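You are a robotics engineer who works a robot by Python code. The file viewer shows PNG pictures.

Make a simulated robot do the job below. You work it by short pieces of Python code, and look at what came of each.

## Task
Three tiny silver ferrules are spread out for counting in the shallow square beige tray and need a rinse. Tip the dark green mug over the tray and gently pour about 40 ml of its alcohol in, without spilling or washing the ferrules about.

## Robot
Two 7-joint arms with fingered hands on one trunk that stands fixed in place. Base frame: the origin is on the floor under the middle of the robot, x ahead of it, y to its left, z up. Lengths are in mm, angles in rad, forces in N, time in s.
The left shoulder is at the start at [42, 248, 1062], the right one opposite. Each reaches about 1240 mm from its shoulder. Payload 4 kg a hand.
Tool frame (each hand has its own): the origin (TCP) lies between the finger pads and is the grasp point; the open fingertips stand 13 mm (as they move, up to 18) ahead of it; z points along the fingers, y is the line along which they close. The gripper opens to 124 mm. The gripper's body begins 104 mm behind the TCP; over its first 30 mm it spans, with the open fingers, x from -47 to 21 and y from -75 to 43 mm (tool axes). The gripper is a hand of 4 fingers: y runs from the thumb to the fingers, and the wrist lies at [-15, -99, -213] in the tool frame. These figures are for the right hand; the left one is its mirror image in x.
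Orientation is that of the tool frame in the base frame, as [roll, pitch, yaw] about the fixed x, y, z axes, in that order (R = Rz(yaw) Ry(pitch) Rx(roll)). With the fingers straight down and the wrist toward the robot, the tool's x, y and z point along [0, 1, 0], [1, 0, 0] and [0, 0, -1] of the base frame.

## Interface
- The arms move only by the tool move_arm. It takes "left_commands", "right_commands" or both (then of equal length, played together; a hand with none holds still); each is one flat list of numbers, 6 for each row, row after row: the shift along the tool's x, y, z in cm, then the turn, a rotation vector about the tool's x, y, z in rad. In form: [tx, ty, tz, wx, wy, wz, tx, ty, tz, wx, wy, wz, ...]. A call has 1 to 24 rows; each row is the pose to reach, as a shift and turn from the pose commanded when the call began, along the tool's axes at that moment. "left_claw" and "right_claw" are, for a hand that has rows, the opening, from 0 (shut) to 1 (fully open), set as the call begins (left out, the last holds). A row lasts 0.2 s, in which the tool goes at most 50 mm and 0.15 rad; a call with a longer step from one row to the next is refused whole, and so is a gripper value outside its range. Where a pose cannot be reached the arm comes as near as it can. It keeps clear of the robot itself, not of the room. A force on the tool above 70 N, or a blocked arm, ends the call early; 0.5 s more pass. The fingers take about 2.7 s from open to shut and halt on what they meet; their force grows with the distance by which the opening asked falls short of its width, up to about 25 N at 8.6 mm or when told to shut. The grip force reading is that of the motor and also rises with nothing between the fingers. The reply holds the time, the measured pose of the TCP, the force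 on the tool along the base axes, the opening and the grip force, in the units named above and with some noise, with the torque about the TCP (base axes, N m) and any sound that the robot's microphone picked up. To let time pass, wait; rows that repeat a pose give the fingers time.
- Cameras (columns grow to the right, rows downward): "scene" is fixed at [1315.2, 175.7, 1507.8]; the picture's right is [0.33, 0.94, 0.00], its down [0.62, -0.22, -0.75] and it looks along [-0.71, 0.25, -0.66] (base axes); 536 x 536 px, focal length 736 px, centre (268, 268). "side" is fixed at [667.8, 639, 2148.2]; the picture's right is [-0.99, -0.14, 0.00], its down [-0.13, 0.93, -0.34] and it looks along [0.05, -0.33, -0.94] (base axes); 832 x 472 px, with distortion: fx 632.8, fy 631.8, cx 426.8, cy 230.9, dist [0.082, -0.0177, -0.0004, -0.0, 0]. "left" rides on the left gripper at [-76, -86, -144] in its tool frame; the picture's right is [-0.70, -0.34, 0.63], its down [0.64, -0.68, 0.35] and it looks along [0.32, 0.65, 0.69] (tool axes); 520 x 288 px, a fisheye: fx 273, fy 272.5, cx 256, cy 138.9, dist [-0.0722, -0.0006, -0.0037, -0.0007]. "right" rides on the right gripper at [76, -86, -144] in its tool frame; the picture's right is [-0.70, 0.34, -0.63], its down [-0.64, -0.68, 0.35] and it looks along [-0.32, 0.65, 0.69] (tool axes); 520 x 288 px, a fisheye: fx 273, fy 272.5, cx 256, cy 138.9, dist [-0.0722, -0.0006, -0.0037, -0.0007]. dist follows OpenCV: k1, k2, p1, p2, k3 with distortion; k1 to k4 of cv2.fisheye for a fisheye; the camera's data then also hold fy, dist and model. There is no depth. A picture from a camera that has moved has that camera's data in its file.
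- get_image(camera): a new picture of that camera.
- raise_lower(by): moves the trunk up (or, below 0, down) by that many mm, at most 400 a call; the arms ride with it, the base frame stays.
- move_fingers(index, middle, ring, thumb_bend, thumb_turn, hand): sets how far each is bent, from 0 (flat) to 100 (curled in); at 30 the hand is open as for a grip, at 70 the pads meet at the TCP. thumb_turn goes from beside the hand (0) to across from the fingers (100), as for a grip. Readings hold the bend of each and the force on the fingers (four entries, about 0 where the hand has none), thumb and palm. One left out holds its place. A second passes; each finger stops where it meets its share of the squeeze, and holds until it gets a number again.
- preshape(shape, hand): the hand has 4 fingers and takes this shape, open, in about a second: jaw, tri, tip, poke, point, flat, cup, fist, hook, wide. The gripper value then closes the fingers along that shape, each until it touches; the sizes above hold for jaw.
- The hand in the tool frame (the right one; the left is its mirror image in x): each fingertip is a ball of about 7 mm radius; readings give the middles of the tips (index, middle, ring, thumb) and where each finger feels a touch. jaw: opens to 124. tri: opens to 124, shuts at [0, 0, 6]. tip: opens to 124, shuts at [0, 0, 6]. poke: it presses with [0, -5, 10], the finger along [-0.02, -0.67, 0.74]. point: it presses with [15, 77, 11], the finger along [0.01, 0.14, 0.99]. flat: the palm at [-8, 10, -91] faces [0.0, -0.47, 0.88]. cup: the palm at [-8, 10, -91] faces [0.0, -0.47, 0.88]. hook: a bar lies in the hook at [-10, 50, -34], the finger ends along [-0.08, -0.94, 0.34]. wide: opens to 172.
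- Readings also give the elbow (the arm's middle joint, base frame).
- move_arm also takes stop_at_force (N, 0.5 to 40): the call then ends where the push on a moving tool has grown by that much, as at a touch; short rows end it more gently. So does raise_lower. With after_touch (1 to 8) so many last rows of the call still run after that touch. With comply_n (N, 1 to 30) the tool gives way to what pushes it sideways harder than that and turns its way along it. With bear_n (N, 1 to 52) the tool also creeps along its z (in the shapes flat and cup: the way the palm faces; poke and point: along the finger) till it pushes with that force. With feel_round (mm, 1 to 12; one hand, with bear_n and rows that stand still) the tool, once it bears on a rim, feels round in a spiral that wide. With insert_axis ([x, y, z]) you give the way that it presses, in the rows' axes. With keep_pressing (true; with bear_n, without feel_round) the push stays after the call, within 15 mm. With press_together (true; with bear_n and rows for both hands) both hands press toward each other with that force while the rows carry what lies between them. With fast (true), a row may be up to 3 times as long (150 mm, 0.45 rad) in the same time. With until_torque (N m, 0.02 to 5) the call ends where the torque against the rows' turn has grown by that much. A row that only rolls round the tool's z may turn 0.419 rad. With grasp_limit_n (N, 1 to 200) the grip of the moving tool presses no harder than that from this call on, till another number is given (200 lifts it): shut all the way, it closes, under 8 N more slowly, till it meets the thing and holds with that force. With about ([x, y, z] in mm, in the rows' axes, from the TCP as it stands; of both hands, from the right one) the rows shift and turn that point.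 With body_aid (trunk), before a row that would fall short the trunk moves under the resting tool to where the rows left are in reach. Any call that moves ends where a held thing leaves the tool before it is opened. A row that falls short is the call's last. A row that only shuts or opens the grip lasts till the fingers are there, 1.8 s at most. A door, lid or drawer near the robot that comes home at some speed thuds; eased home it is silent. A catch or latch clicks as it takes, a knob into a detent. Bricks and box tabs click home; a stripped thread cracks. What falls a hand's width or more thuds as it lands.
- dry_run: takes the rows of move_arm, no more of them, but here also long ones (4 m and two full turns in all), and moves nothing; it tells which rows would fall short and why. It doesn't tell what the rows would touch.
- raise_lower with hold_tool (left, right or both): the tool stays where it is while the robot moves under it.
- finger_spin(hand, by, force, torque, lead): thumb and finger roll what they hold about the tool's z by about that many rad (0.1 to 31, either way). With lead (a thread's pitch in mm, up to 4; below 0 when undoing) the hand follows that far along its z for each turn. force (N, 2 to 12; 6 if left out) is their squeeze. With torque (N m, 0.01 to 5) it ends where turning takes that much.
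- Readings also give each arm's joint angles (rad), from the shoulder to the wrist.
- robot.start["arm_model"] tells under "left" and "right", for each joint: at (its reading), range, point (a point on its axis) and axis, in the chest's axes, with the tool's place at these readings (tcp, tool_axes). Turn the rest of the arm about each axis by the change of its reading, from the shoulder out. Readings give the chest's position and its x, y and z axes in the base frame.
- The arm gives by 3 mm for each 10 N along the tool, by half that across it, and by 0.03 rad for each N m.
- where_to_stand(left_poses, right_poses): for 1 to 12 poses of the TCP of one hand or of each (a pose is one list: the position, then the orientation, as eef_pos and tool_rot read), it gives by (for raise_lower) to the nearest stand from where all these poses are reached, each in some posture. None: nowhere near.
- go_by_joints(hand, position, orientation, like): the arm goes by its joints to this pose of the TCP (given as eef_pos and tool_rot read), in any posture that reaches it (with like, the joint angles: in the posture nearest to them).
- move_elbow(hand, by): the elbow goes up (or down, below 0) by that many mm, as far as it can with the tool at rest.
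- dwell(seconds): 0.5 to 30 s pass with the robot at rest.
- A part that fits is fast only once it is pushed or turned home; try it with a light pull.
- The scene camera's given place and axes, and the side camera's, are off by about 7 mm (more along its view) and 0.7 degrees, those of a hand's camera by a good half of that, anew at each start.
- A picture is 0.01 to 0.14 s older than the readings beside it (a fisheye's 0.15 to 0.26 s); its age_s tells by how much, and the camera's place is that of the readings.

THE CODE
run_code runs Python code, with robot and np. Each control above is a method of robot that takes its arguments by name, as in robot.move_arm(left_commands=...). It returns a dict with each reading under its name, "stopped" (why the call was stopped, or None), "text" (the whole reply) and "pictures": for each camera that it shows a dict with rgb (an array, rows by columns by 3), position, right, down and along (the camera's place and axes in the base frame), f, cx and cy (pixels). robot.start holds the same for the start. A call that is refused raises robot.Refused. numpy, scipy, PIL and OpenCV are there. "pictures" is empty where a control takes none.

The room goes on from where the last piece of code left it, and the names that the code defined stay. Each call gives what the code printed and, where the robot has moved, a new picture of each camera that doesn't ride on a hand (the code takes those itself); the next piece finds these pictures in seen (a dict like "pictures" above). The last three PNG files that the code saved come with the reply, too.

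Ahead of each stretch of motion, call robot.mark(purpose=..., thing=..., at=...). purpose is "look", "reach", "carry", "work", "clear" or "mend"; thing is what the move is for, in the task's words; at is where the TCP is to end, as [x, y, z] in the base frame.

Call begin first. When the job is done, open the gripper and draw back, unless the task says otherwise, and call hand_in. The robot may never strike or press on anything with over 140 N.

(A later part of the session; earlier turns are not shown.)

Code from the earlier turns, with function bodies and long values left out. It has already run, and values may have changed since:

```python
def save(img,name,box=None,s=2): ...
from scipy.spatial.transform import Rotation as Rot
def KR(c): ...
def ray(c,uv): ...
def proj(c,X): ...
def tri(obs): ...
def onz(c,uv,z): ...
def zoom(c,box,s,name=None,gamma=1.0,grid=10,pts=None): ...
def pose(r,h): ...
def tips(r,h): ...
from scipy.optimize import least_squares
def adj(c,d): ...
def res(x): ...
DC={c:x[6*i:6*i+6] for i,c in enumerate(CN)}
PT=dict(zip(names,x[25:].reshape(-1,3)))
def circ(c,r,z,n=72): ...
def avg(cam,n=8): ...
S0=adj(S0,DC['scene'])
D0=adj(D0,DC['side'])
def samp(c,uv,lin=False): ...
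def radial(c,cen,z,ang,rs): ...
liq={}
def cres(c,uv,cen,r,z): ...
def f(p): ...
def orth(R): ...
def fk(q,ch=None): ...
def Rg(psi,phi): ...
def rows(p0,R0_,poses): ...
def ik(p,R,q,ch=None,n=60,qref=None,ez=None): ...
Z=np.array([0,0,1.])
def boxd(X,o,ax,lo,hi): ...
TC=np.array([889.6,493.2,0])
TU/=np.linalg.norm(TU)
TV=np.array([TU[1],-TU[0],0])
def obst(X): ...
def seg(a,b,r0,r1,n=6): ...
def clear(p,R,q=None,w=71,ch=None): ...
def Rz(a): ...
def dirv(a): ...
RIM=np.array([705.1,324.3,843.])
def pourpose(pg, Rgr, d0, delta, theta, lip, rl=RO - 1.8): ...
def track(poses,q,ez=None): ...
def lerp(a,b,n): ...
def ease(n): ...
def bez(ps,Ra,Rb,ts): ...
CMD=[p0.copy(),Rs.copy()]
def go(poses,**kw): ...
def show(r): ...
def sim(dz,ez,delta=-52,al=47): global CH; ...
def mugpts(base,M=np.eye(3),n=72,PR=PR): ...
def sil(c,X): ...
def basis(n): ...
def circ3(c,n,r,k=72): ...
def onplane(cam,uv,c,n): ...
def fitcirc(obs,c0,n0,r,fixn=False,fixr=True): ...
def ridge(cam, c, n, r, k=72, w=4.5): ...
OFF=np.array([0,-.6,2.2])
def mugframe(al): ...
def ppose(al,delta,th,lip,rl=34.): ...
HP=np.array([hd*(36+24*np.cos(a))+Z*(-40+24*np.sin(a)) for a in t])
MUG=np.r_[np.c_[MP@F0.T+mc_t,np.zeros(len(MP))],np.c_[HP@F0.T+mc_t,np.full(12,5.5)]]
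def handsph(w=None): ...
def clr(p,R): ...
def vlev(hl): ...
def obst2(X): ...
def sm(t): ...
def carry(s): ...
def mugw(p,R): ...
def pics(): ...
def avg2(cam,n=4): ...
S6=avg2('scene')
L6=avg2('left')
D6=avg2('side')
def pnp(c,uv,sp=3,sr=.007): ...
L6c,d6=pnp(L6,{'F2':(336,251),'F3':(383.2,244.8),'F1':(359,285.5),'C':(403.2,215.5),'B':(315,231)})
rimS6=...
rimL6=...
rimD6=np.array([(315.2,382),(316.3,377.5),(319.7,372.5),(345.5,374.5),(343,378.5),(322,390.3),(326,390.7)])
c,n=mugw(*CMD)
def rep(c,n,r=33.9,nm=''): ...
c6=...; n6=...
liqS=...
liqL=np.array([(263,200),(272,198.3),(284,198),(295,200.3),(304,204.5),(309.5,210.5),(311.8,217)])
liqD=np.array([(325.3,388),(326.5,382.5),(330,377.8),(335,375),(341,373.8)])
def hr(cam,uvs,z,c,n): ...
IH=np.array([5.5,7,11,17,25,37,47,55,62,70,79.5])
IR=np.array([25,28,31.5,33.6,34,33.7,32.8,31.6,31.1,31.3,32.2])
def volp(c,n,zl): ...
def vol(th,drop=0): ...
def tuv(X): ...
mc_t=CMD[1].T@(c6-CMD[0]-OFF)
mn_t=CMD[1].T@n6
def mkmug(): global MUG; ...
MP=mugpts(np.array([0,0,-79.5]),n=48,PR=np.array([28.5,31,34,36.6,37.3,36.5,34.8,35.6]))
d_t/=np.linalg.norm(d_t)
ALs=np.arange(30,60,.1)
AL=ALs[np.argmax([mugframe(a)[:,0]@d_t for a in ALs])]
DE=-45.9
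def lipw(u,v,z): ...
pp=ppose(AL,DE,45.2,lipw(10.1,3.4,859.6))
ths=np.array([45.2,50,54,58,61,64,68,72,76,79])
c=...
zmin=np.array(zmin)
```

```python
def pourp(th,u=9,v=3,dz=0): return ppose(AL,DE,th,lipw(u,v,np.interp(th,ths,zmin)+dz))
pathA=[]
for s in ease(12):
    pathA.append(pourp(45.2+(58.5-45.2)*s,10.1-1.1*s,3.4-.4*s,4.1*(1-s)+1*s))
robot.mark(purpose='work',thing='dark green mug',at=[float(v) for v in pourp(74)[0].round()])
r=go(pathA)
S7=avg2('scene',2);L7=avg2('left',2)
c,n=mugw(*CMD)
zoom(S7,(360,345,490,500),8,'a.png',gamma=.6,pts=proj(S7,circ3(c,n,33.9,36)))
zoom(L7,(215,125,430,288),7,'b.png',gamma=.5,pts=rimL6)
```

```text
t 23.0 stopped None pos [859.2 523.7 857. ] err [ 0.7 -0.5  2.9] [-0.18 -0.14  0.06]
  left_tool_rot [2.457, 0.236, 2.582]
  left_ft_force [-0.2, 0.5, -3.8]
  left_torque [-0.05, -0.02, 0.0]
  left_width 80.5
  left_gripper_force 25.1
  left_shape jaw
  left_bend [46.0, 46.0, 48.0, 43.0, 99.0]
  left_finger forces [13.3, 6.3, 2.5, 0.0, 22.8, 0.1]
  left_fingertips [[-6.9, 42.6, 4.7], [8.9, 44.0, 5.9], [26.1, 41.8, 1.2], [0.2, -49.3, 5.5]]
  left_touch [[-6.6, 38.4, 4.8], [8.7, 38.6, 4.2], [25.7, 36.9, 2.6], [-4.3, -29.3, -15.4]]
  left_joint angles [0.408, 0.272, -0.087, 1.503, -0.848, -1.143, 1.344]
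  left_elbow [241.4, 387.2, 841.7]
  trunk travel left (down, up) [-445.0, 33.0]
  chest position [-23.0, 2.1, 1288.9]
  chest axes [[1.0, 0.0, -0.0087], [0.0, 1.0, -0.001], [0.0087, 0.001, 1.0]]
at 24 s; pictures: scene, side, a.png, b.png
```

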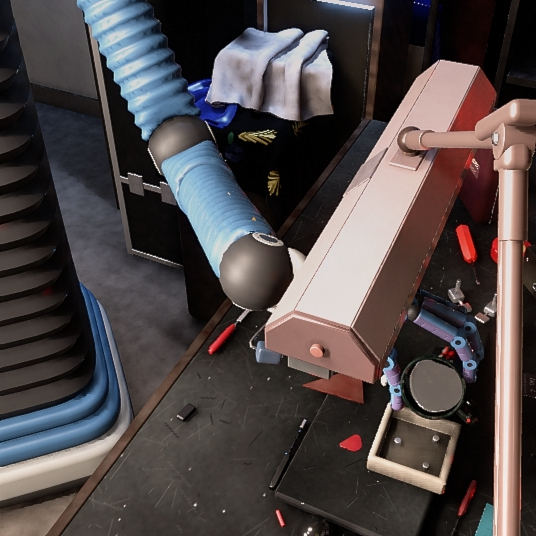

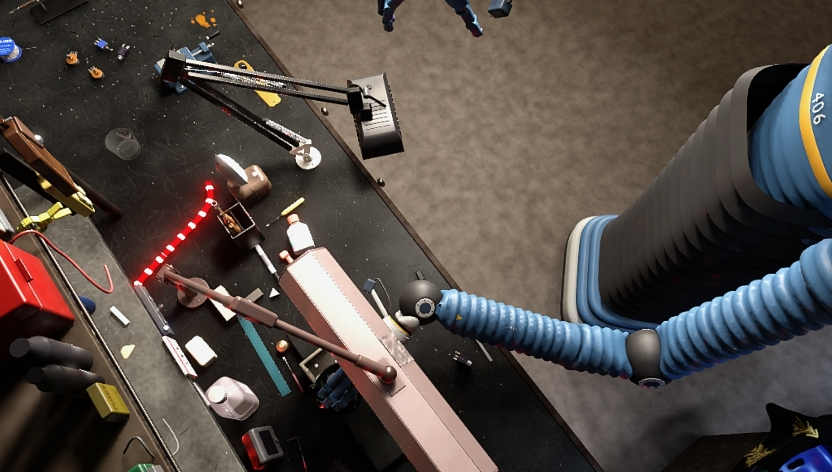

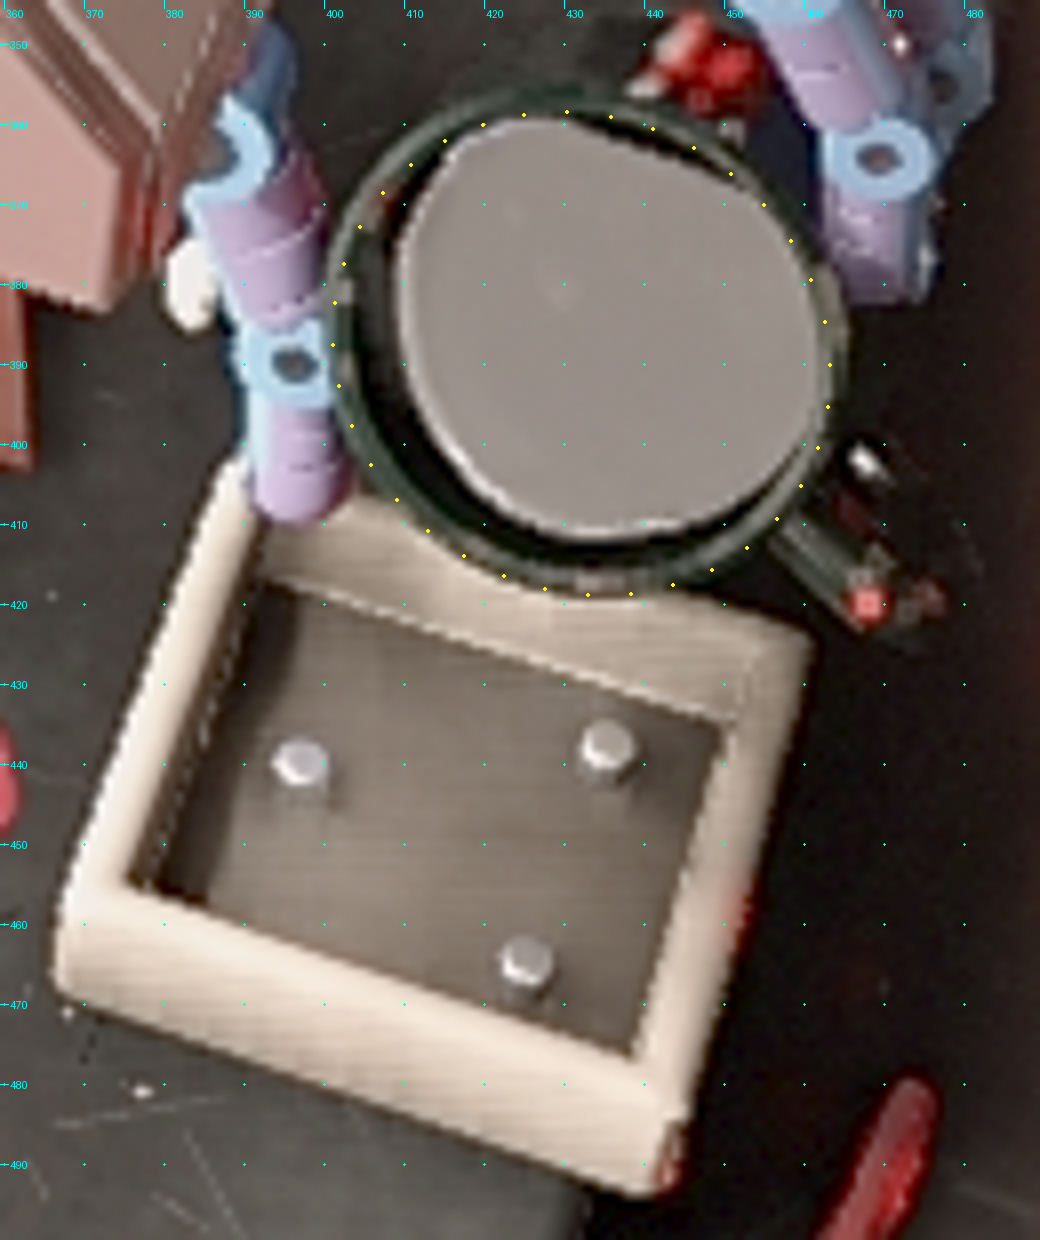

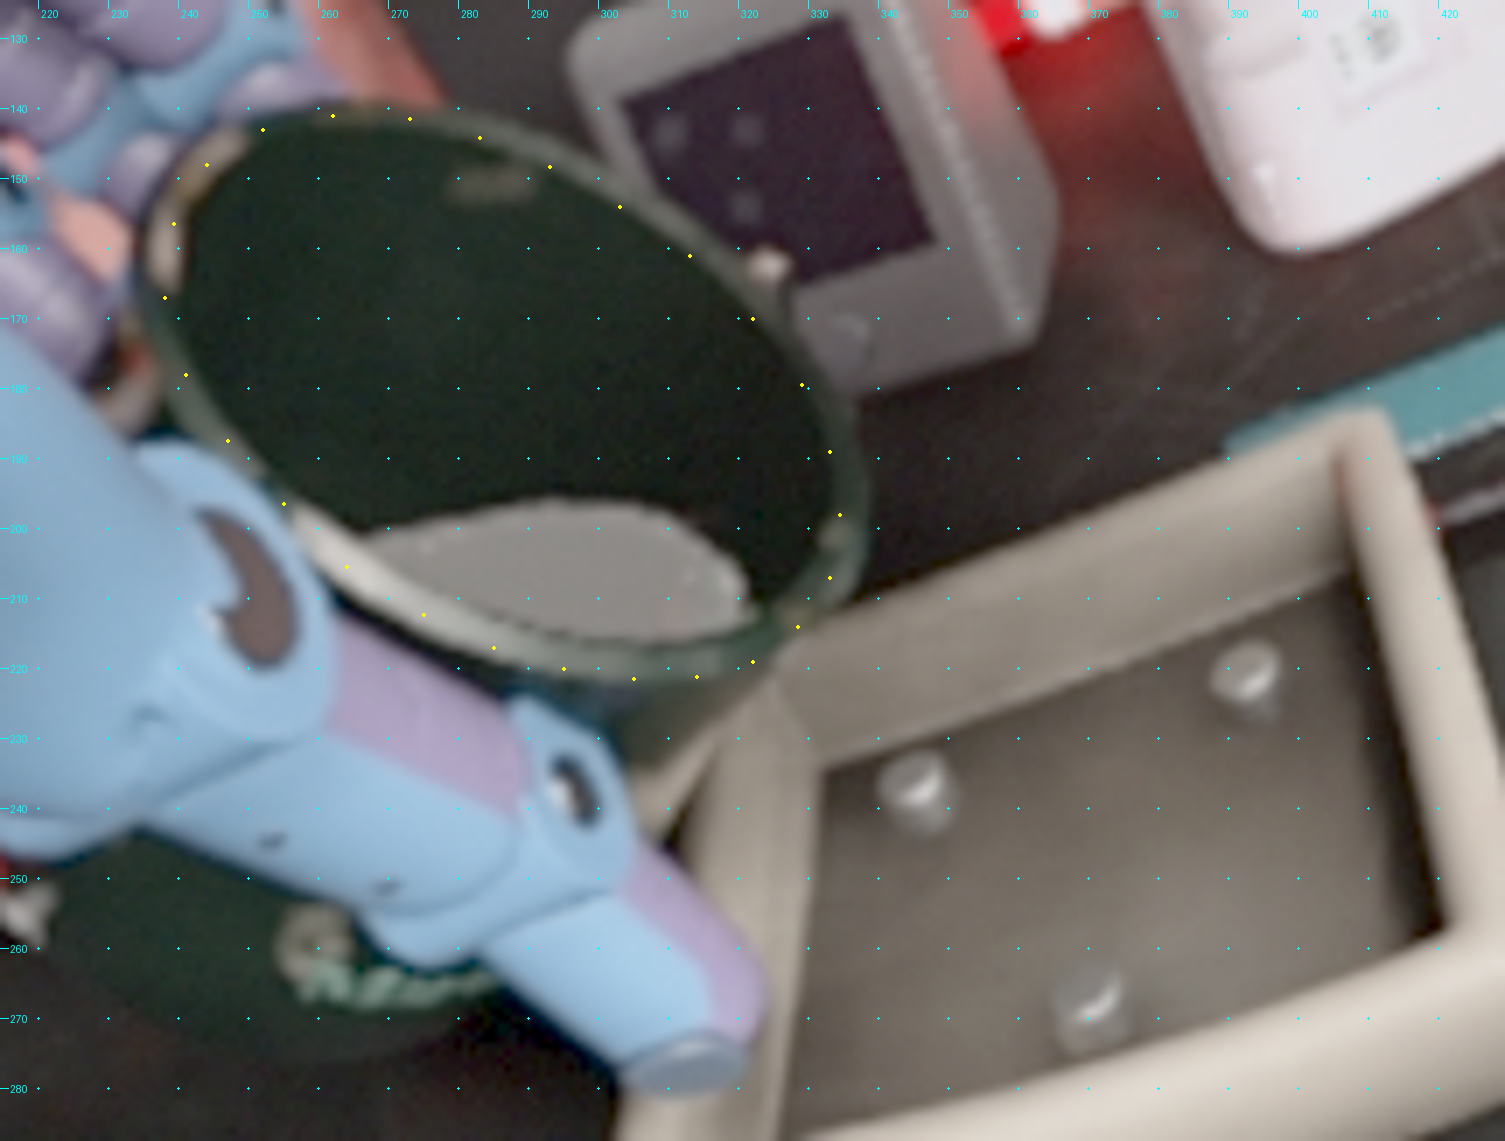

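```python
zoom(S7,(392,345,482,428),15,'a.png',gamma=.5,grid=5)
zoom(L7,(205,128,350,285),9,'b.png',gamma=.45,grid=5)
```

```text
at 24 s; pictures: a.png, b.png
```

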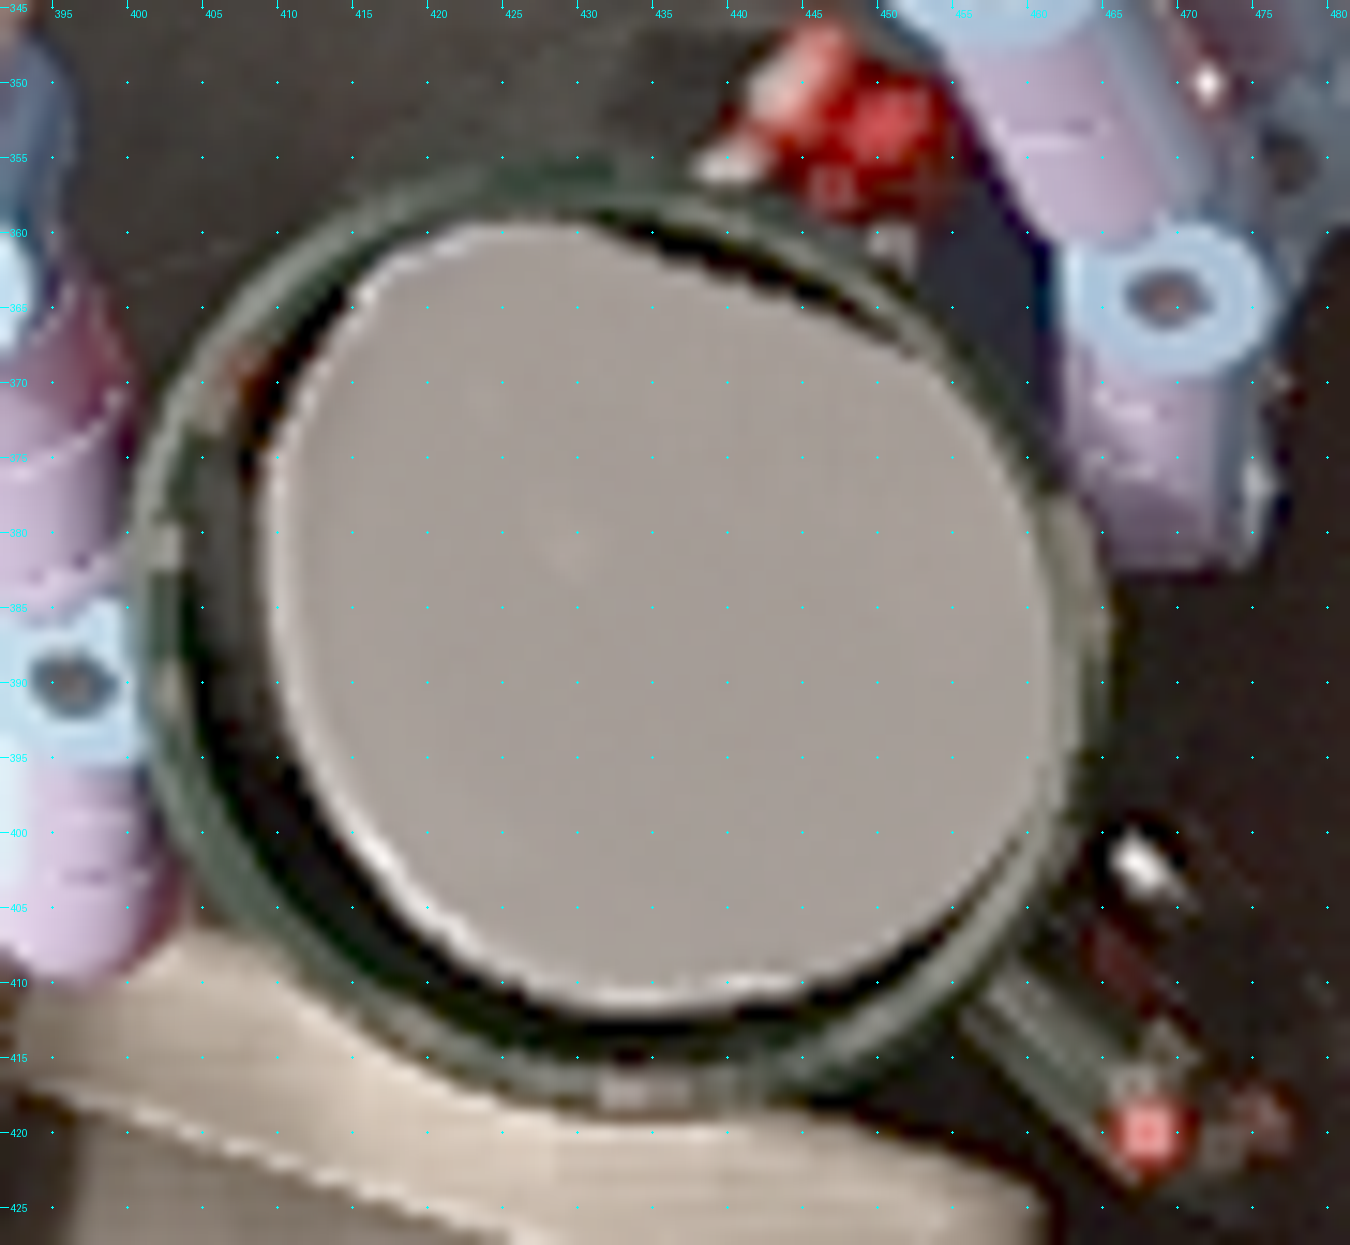

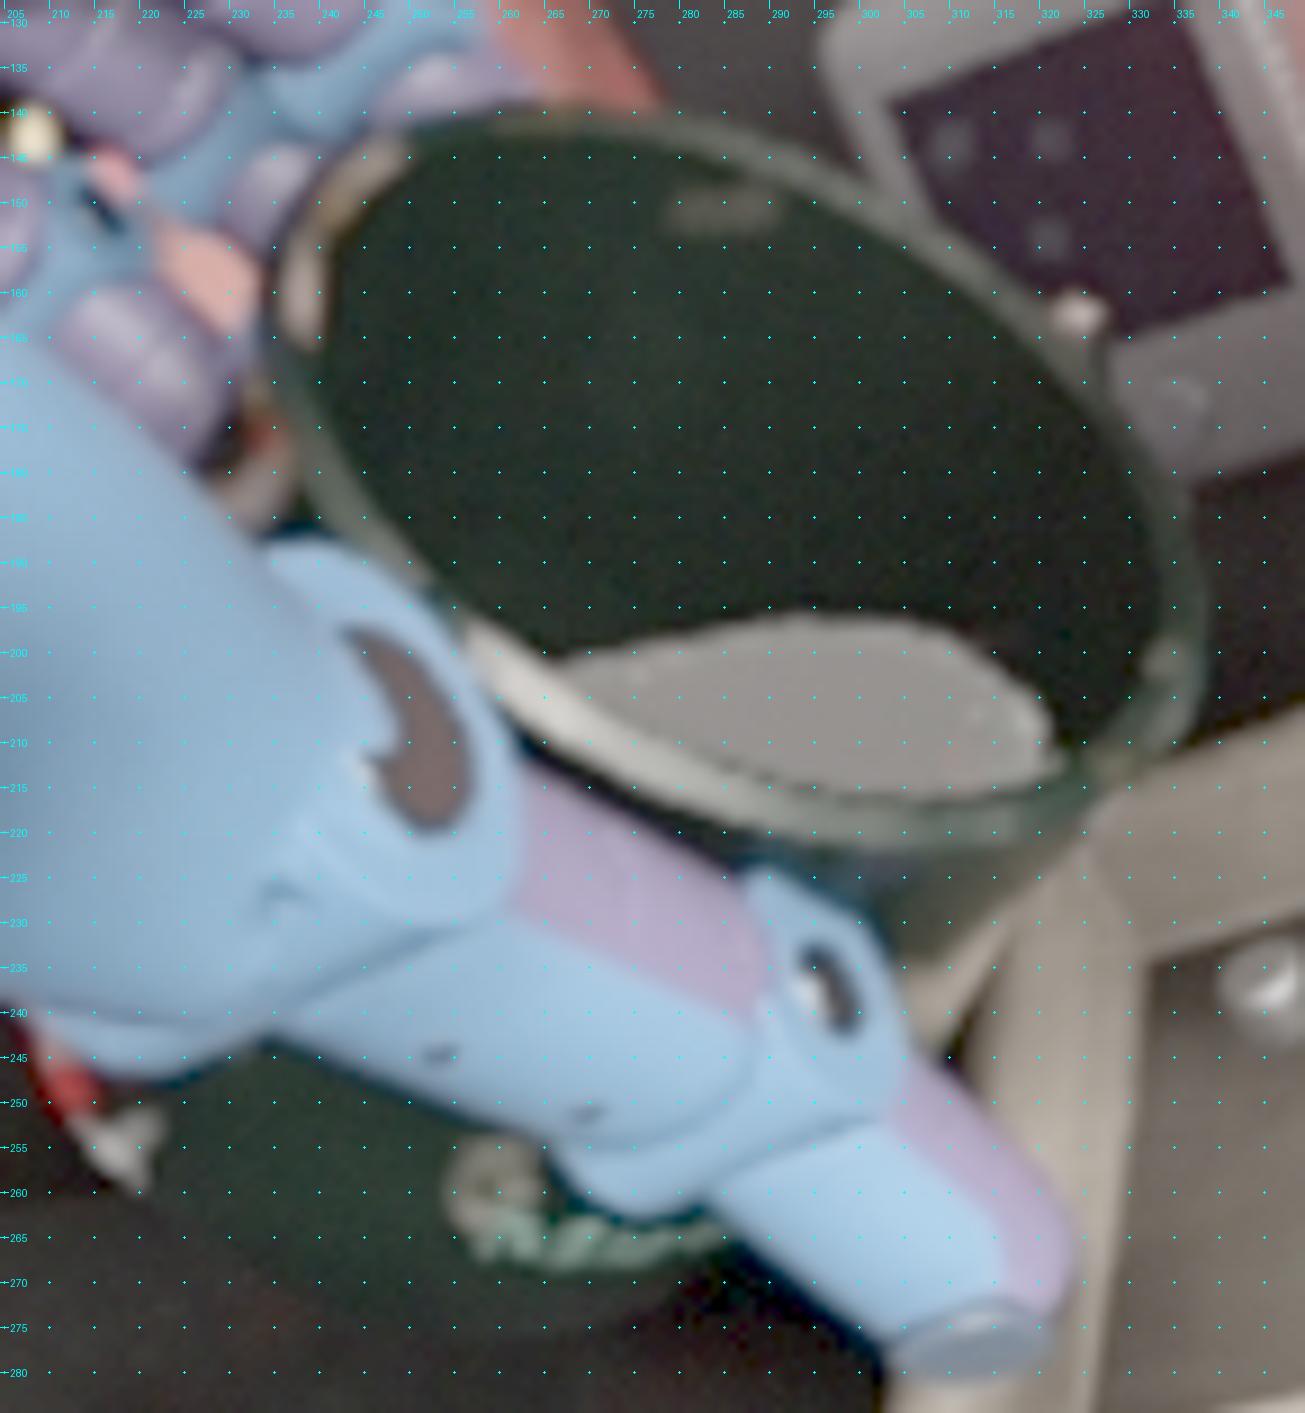

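```python
L7c,d7=pnp(adj(L7,d6),{'F2':(345.5,236.8),'F3':(392.7,220.8),'F1':(370.3,267),'C':(409.5,186),'B':(324,220.5)},sp=1.5,sr=.004)
rimS7=np.array([(430,357),(422,357.5),(414,360.5),(407.5,366.5),(403.3,374),(401.8,382),(402.3,391),(404.5,399),(409,406),(416,412),(424,415.8),(433,417.3),(441,416.7),(449,414),(456,408),(460.7,401.5),(463.2,393),(463.3,385),(461,377.5),(456.5,370),(450,363.8),(441,359.2)])
rimL7=np.array([(262,140.8),(273,140.8),(283,142.5),(293,146.2),(303,151.5),(313,158.6),(322,167),(329.5,176),(334,186),(336,196),(334.8,205),(330,212),(323,217),(314,219),(305,219.3),(295,218.2),(285,215.2),(275,210.8),(264,204.3),(255,196.5),(246.5,188),(240,178),(237,167),(238.2,156.5),(243.3,148),(252,143)])
c,n=mugw(*CMD);rep(c,n,nm='model')
for nm,obs in (('L',[(L7c,rimL7,0)]),('SL',[(S7,rimS7,0),(L7c,rimL7,0)])):
    c7,n7,rr,sd=fitcirc(obs,c,n,33.85);rep(c7,n7,nm=nm);print(rr,sd)
liqS7=np.array([(408.8,380),(409.7,390),(413,399),(419,406),(426,410.5),(434,412),(444,410.7),(452,407),(458,402),(410.5,371),(415.5,363),(431,360),(440,363.4),(450,367.3)])
liqL7=np.array([(268,200.7),(280,198),(292,195.7),(304,196.2),(313,199.5),(319,204.5),(321.3,209)])
for z in (834,835,836,837):
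    print(z,volp(c7,n7,z))
    for cam,uvs in((S7,liqS7),(L7c,liqL7)): print('  ',[tuple(v) for v in hr(cam,uvs,z,c7,n7).round(1).tolist()])
mc_t=CMD[1].T@(c7-CMD[0]-OFF);mn_t=CMD[1].T@n7;print(mc_t,mn_t);mkmug();print(clr(*CMD))
zoom(L7c,(195,125,350,288),7,'a.png',gamma=.45,pts=sil(L7c,CMD[0]+OFF+MUG[:-12,:3]@CMD[1].T))
```

```text
cam shift [-0.984  0.43   1.482] rot deg [0.118 0.038 0.051] [ 0.1  0.4  1.1  0.1 -0.6 -0.4  0.1 -0.1 -2.2 -0.7 -1.1 -0.5 -0.1 -0.2  0.5 -0.3]
model c [872.6 514.2 870.3] tilt 58.5 dir -45.9 lip uvz [  9.1   3.  841.4]
L c [873.5 516.2 871.1] tilt 56.1 dir -47.0 lip uvz [  8.5   4.6 842.9]
33.85 0.2836340941565842
SL c [872.6 513.9 872.4] tilt 56.3 dir -46.0 lip uvz [  7.7   2.7 844.2]
33.85 0.5368735434472695
834 43.05422363178529
   [(31.1, 35.4), (42.7, 34.4), (51.9, 33.7), (57.4, 33.0), (59.6, 32.9), (57.9, 32.8), (52.2, 33.1), (44.6, 33.3), (36.3, 33.2), (19.3, 35.7), (7.0, 33.9), (-3.8, 20.8), (-3.4, 11.6), (-2.8, 10.1)]
   [(9.2, 49.3), (20.7, 47.6), (31.7, 46.5), (42.8, 42.9), (51.2, 38.9), (56.9, 36.1), (59.4, 34.8)]
835 46.460161714580494
   [(32.4, 35.1), (44.0, 34.1), (53.1, 33.3), (58.6, 32.6), (60.8, 32.5), (59.1, 32.5), (53.5, 32.8), (45.9, 33.1), (37.5, 33.0), (20.6, 35.5), (8.3, 33.8), (-2.5, 20.8), (-2.1, 11.8), (-1.5, 10.4)]
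   [(10.9, 47.4), (22.3, 45.8), (33.1, 44.7), (44.2, 41.2), (52.5, 37.5), (58.1, 35.0), (60.6, 33.9)]
836 49.990852795557764
   [(33.7, 34.8), (45.3, 33.7), (54.4, 32.9), (59.9, 32.2), (62.0, 32.2), (60.4, 32.1), (54.7, 32.5), (47.1, 32.9), (38.8, 32.9), (21.9, 35.3), (9.6, 33.6), (-1.1, 20.9), (-0.7, 12.0), (-0.2, 10.7)]
   [(12.5, 45.5), (23.8, 43.9), (34.6, 42.9), (45.5, 39.6), (53.7, 36.1), (59.3, 33.9), (61.8, 33.1)]
837 53.6452935377169
   [(35.0, 34.5), (46.5, 33.4), (55.6, 32.6), (61.1, 31.8), (63.2, 31.8), (61.6, 31.8), (56.0, 32.3), (48.4, 32.7), (40.1, 32.8), (23.2, 35.0), (10.9, 33.5), (0.2, 20.9), (0.6, 12.1), (1.2, 11.1)]
   [(14.2, 43.7), (25.4, 42.1), (36.0, 41.1), (46.8, 38.0), (55.0, 34.7), (60.5, 32.8), (62.9, 32.4)]
[-20.355   6.96   -9.54 ] [-0.914  0.07  -0.4  ]
{'hlamp': 29, 'hbench': 40, 'hplat': 27, 'htray': 6, 'hwhite': 40, 'mbench': 30, 'mplat': 17, 'mtray': 5, 'mwhite': 30}
at 24 s; pictures: a.png
```

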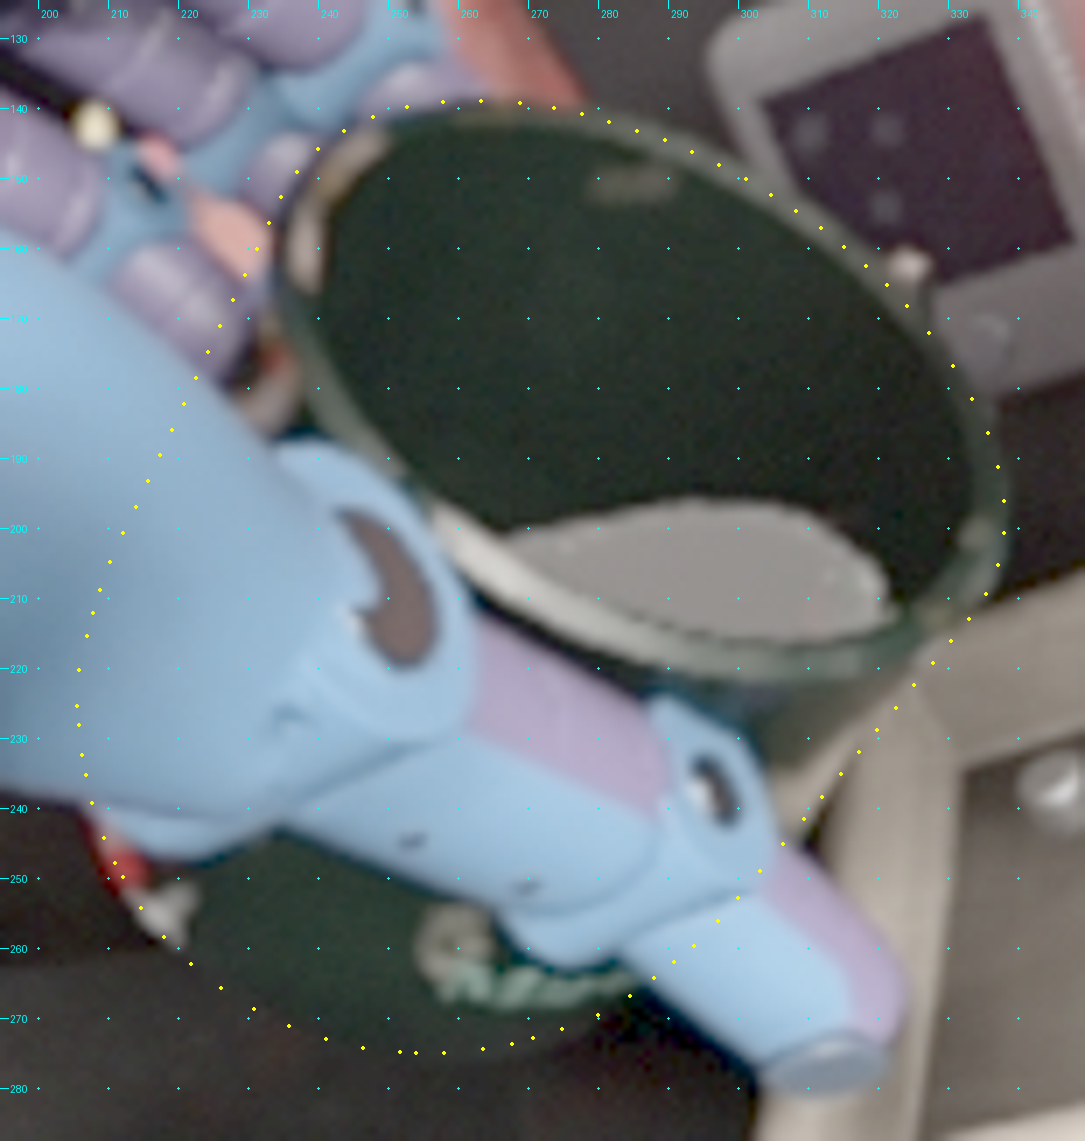

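```python
def retrack(c,n):
    global mc_t,mn_t,AL,DE,TH,LUV
    mc_t=CMD[1].T@(c-CMD[0]-OFF);mn_t=CMD[1].T@n;mkmug()
    DE=np.degrees(np.arctan2(n[1],n[0]));TH=np.degrees(np.arccos(n[2]))
    d_t=CMD[1].T@dirv(DE);d_t-=mn_t*(d_t@mn_t);d_t/=np.linalg.norm(d_t)
    ALs=np.arange(25,65,.02);AL=ALs[np.argmax([mugframe(a)[:,0]@d_t for a in ALs])]
    lip=c+34*(dirv(DE)*np.cos(np.radians(TH))-Z*np.sin(np.radians(TH)));LUV=np.array([(lip-TC)@TU,(lip-TC)@TV,lip[2]])
    pp=ppose(AL,DE,TH,lipw(*LUV));print('AL',AL,'DE',DE,'TH',TH,LUV,'chk',(pp[0]-CMD[0]).round(2),np.degrees(Rot.from_matrix(pp[1]@CMD[1].T).magnitude()).round(2))
def lowest(th,u,v,m=5):
    for z in np.arange(825,865,.5):
        c=clr(*ppose(AL,DE,th,lipw(u,v,z)))
        if min(v_ for k,v_ in c.items() if 'lamp' not in k)>=m:return z,c
retrack(c7+[0,.5,-.5],n7)
for th in (60,65.6): print(th,lowest(th,8.5,3))
zB=lowest(65.6,8.5,3)[0]+.5
dth=np.r_[.35,.65,.75,.7,.6,.5,.4,np.full(17,.32)];thB=TH+np.cumsum(dth);print(thB[-1])
pathB=[]
for th in thB:
    s=(th-TH)/(thB[-1]-TH);pathB.append(ppose(AL,DE,th,lipw(*(LUV*(1-s)+np.array([8.5,3,zB])*s))))
print([min(v for k,v in clr(*p).items()) for p in pathB[::3]])
robot.mark(purpose='work',thing='dark green mug',at=[float(v) for v in pathB[-1][0].round()])
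r=go(pathB)
S8=adj(robot.get_image(camera='scene')['pictures']['scene'],DC['scene']);L8=adj(robot.get_image(camera='left')['pictures']['left'],DC['left'])
zoom(S8,(360,345,490,500),8,'a.png',gamma=.6)
zoom(L8,(215,125,440,288),7,'b.png',gamma=.5,pts=rimL7)
```

```text
AL 44.23999999999959 DE -45.98202127648634 TH 56.337511117651246 [  8.021   3.109 843.649] chk [ 0.  0. -0.] 0.0
60 (np.float64(841.5), {'hlamp': 30, 'hbench': 39, 'hplat': 26, 'htray': 5, 'hwhite': 38, 'mbench': 31, 'mplat': 19, 'mtray': 7, 'mwhite': 32})
65.6 (np.float64(840.0), {'hlamp': 29, 'hbench': 40, 'hplat': 27, 'htray': 5, 'hwhite': 37, 'mbench': 36, 'mplat': 24, 'mtray': 10, 'mwhite': 35})
65.72751111765125
[5, 6, 6, 6, 5, 5, 5, 5]
t 28.8 stopped None pos [860.5 521.7 857.9] err [ 0.7 -0.9  1.4] [-0.05 -0.23  0.03]
  left_tool_rot [2.415, 0.077, 2.575]
  left_ft_force [0.5, 0.9, -4.0]
  left_torque [-0.06, -0.03, -0.01]
  left_width 80.1
  left_gripper_force 25.4
  left_shape jaw
  left_bend [46.0, 46.0, 48.0, 43.0, 99.0]
  left_finger forces [13.2, 6.0, 1.8, 0.0, 22.1, 0.0]
  left_fingertips [[-6.9, 42.6, 4.7], [10.8, 41.9, 6.5], [25.9, 40.9, 1.1], [-1.0, -47.8, 4.3]]
  left_touch [[-7.5, 38.5, 5.4], [10.0, 38.8, 5.4], [24.4, 36.0, 3.0], [-4.2, -28.4, -14.8]]
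  left_joint angles [0.436, 0.281, -0.133, 1.47, -0.897, -1.185, 1.241]
  left_elbow [254.5, 384.8, 848.9]
  trunk travel left (down, up) [-445.0, 33.0]
  chest position [-22.9, 2.1, 1288.9]
  chest axes [[1.0, 0.0, -0.0087], [0.0, 1.0, -0.001], [0.0087, 0.001, 1.0]]
at 30 s; pictures: scene, side, a.png, b.png
```

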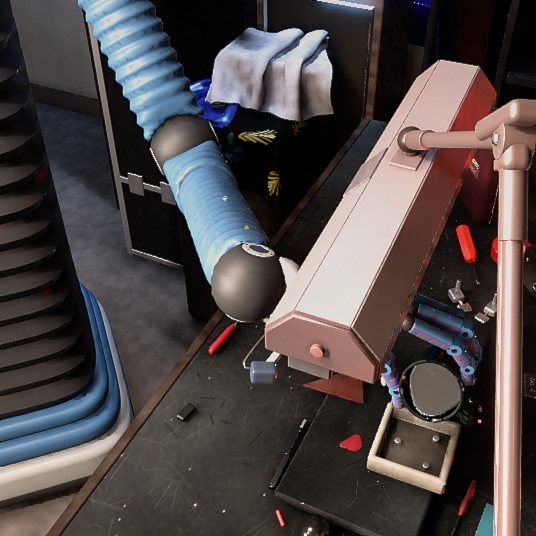

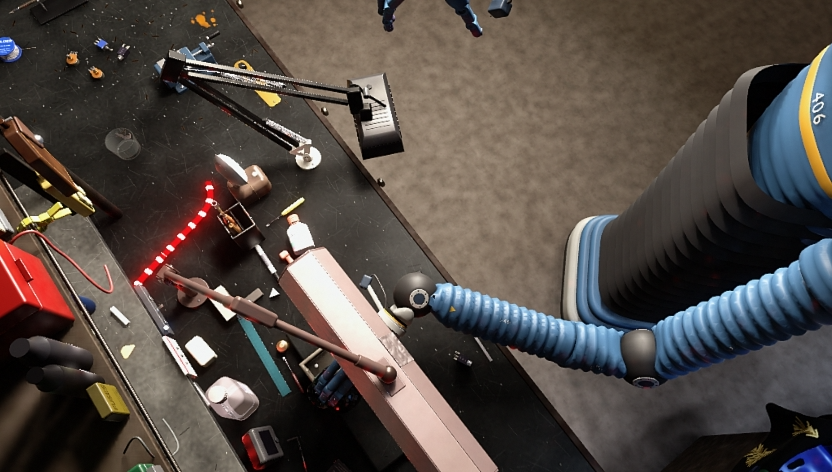

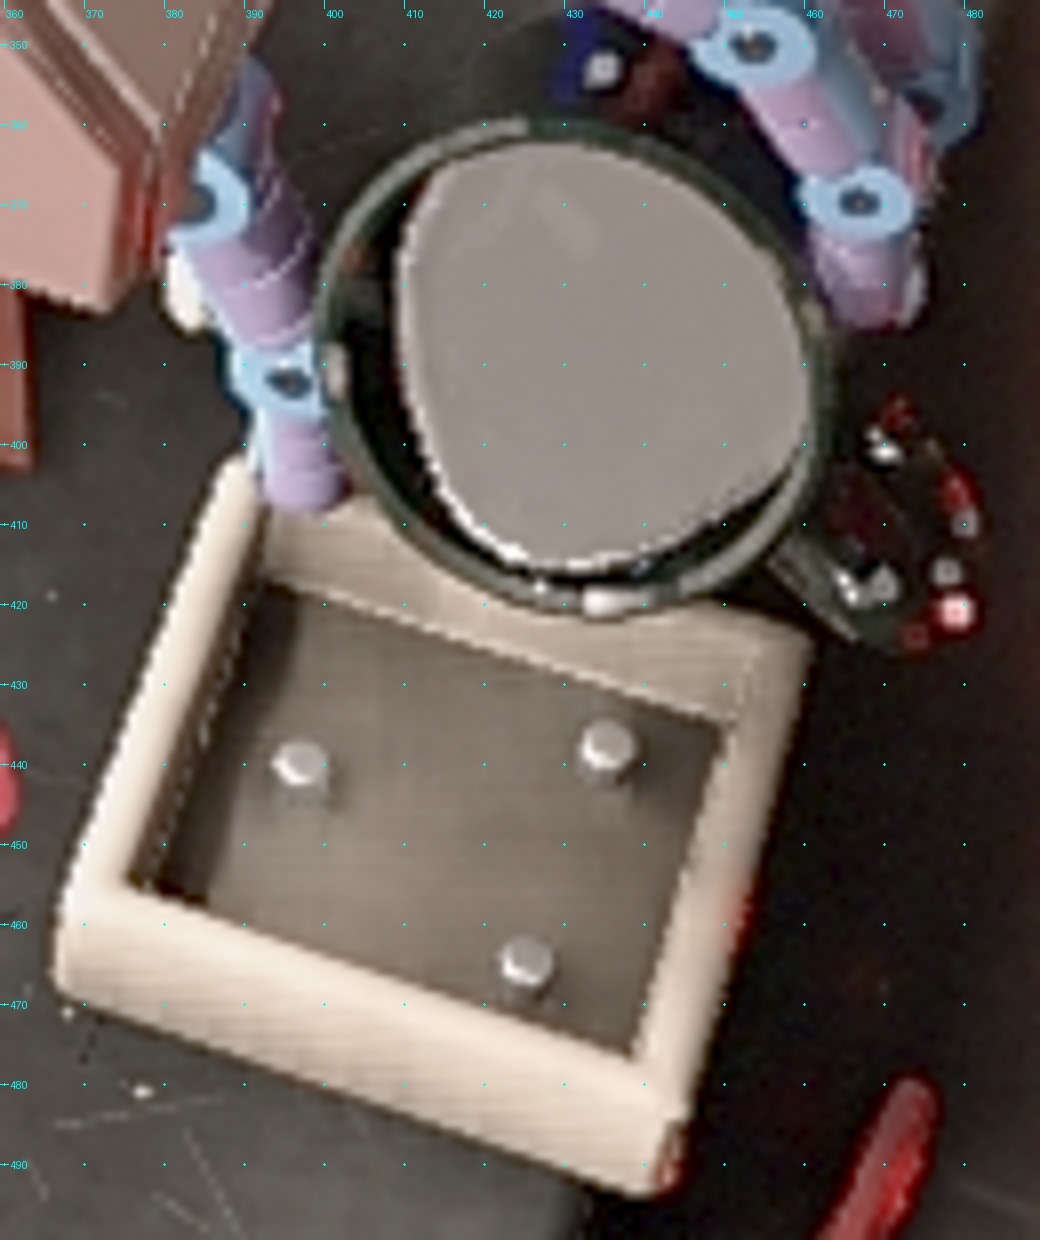

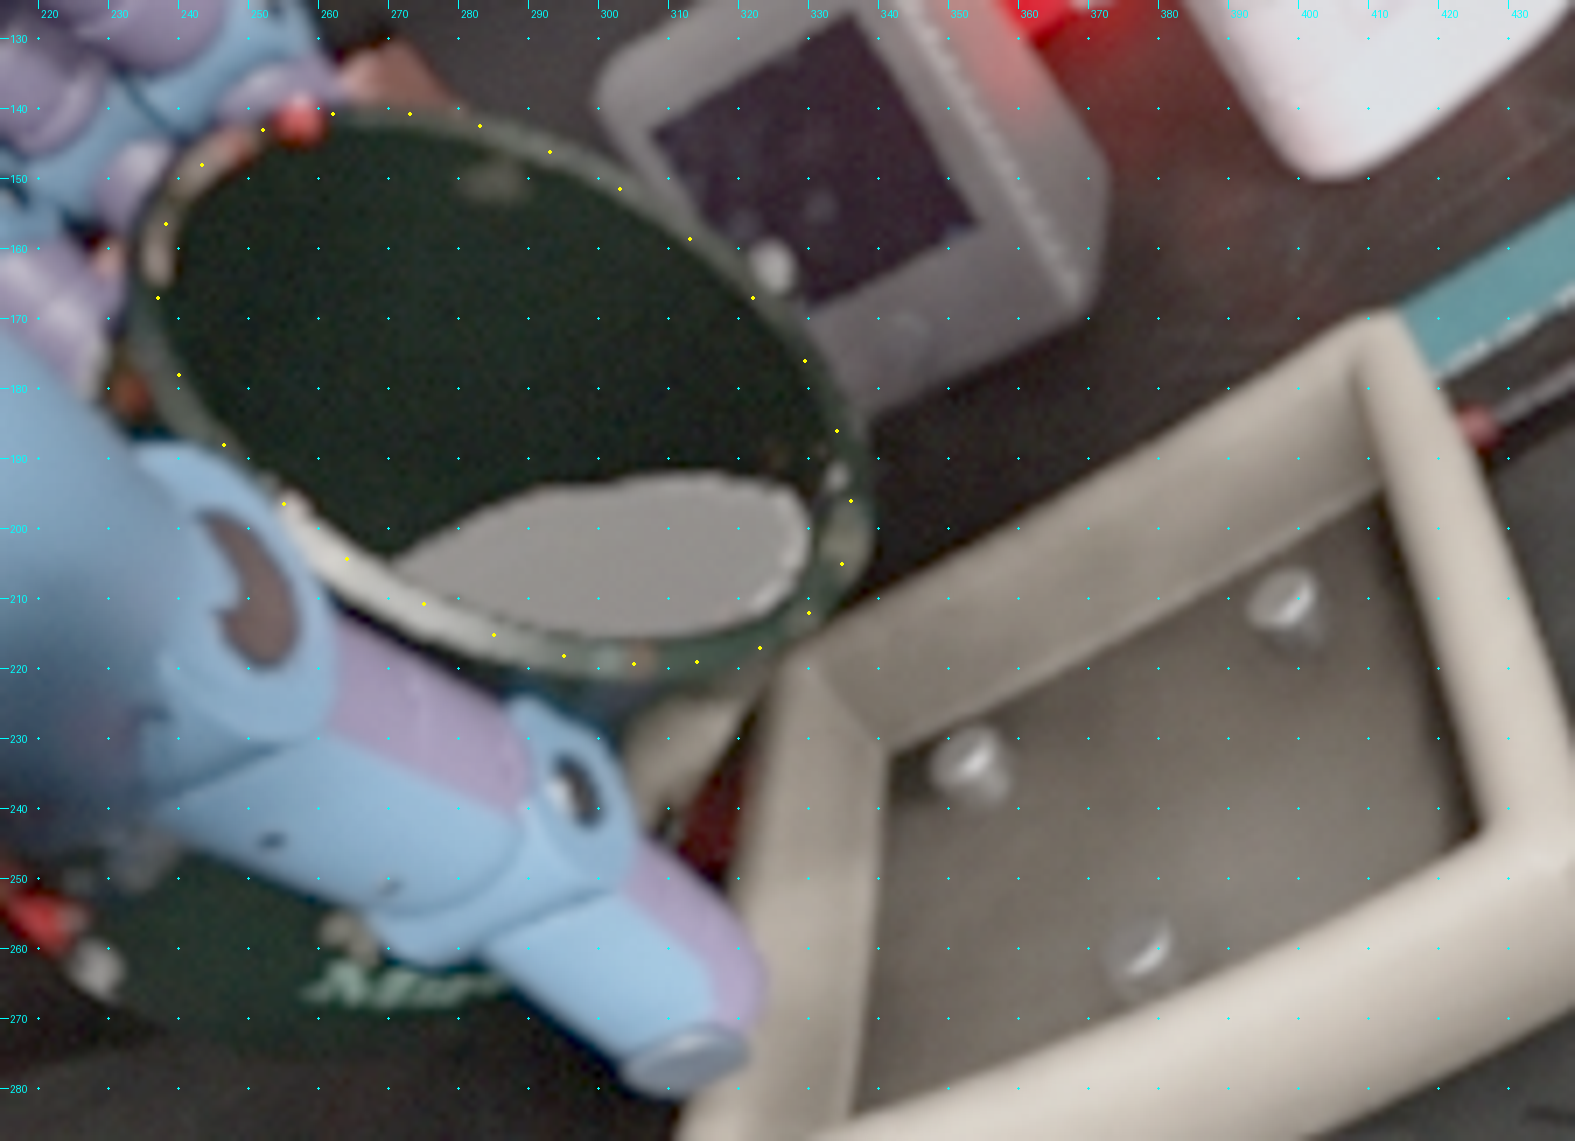

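```python
S8=avg2('scene',3);L8=avg2('left',3)
zoom(S8,(392,350,482,430),15,'a.png',gamma=.5,grid=5)
zoom(L8,(225,130,350,232),12,'b.png',gamma=.45,grid=5)
```

```text
at 30 s; pictures: a.png, b.png
```

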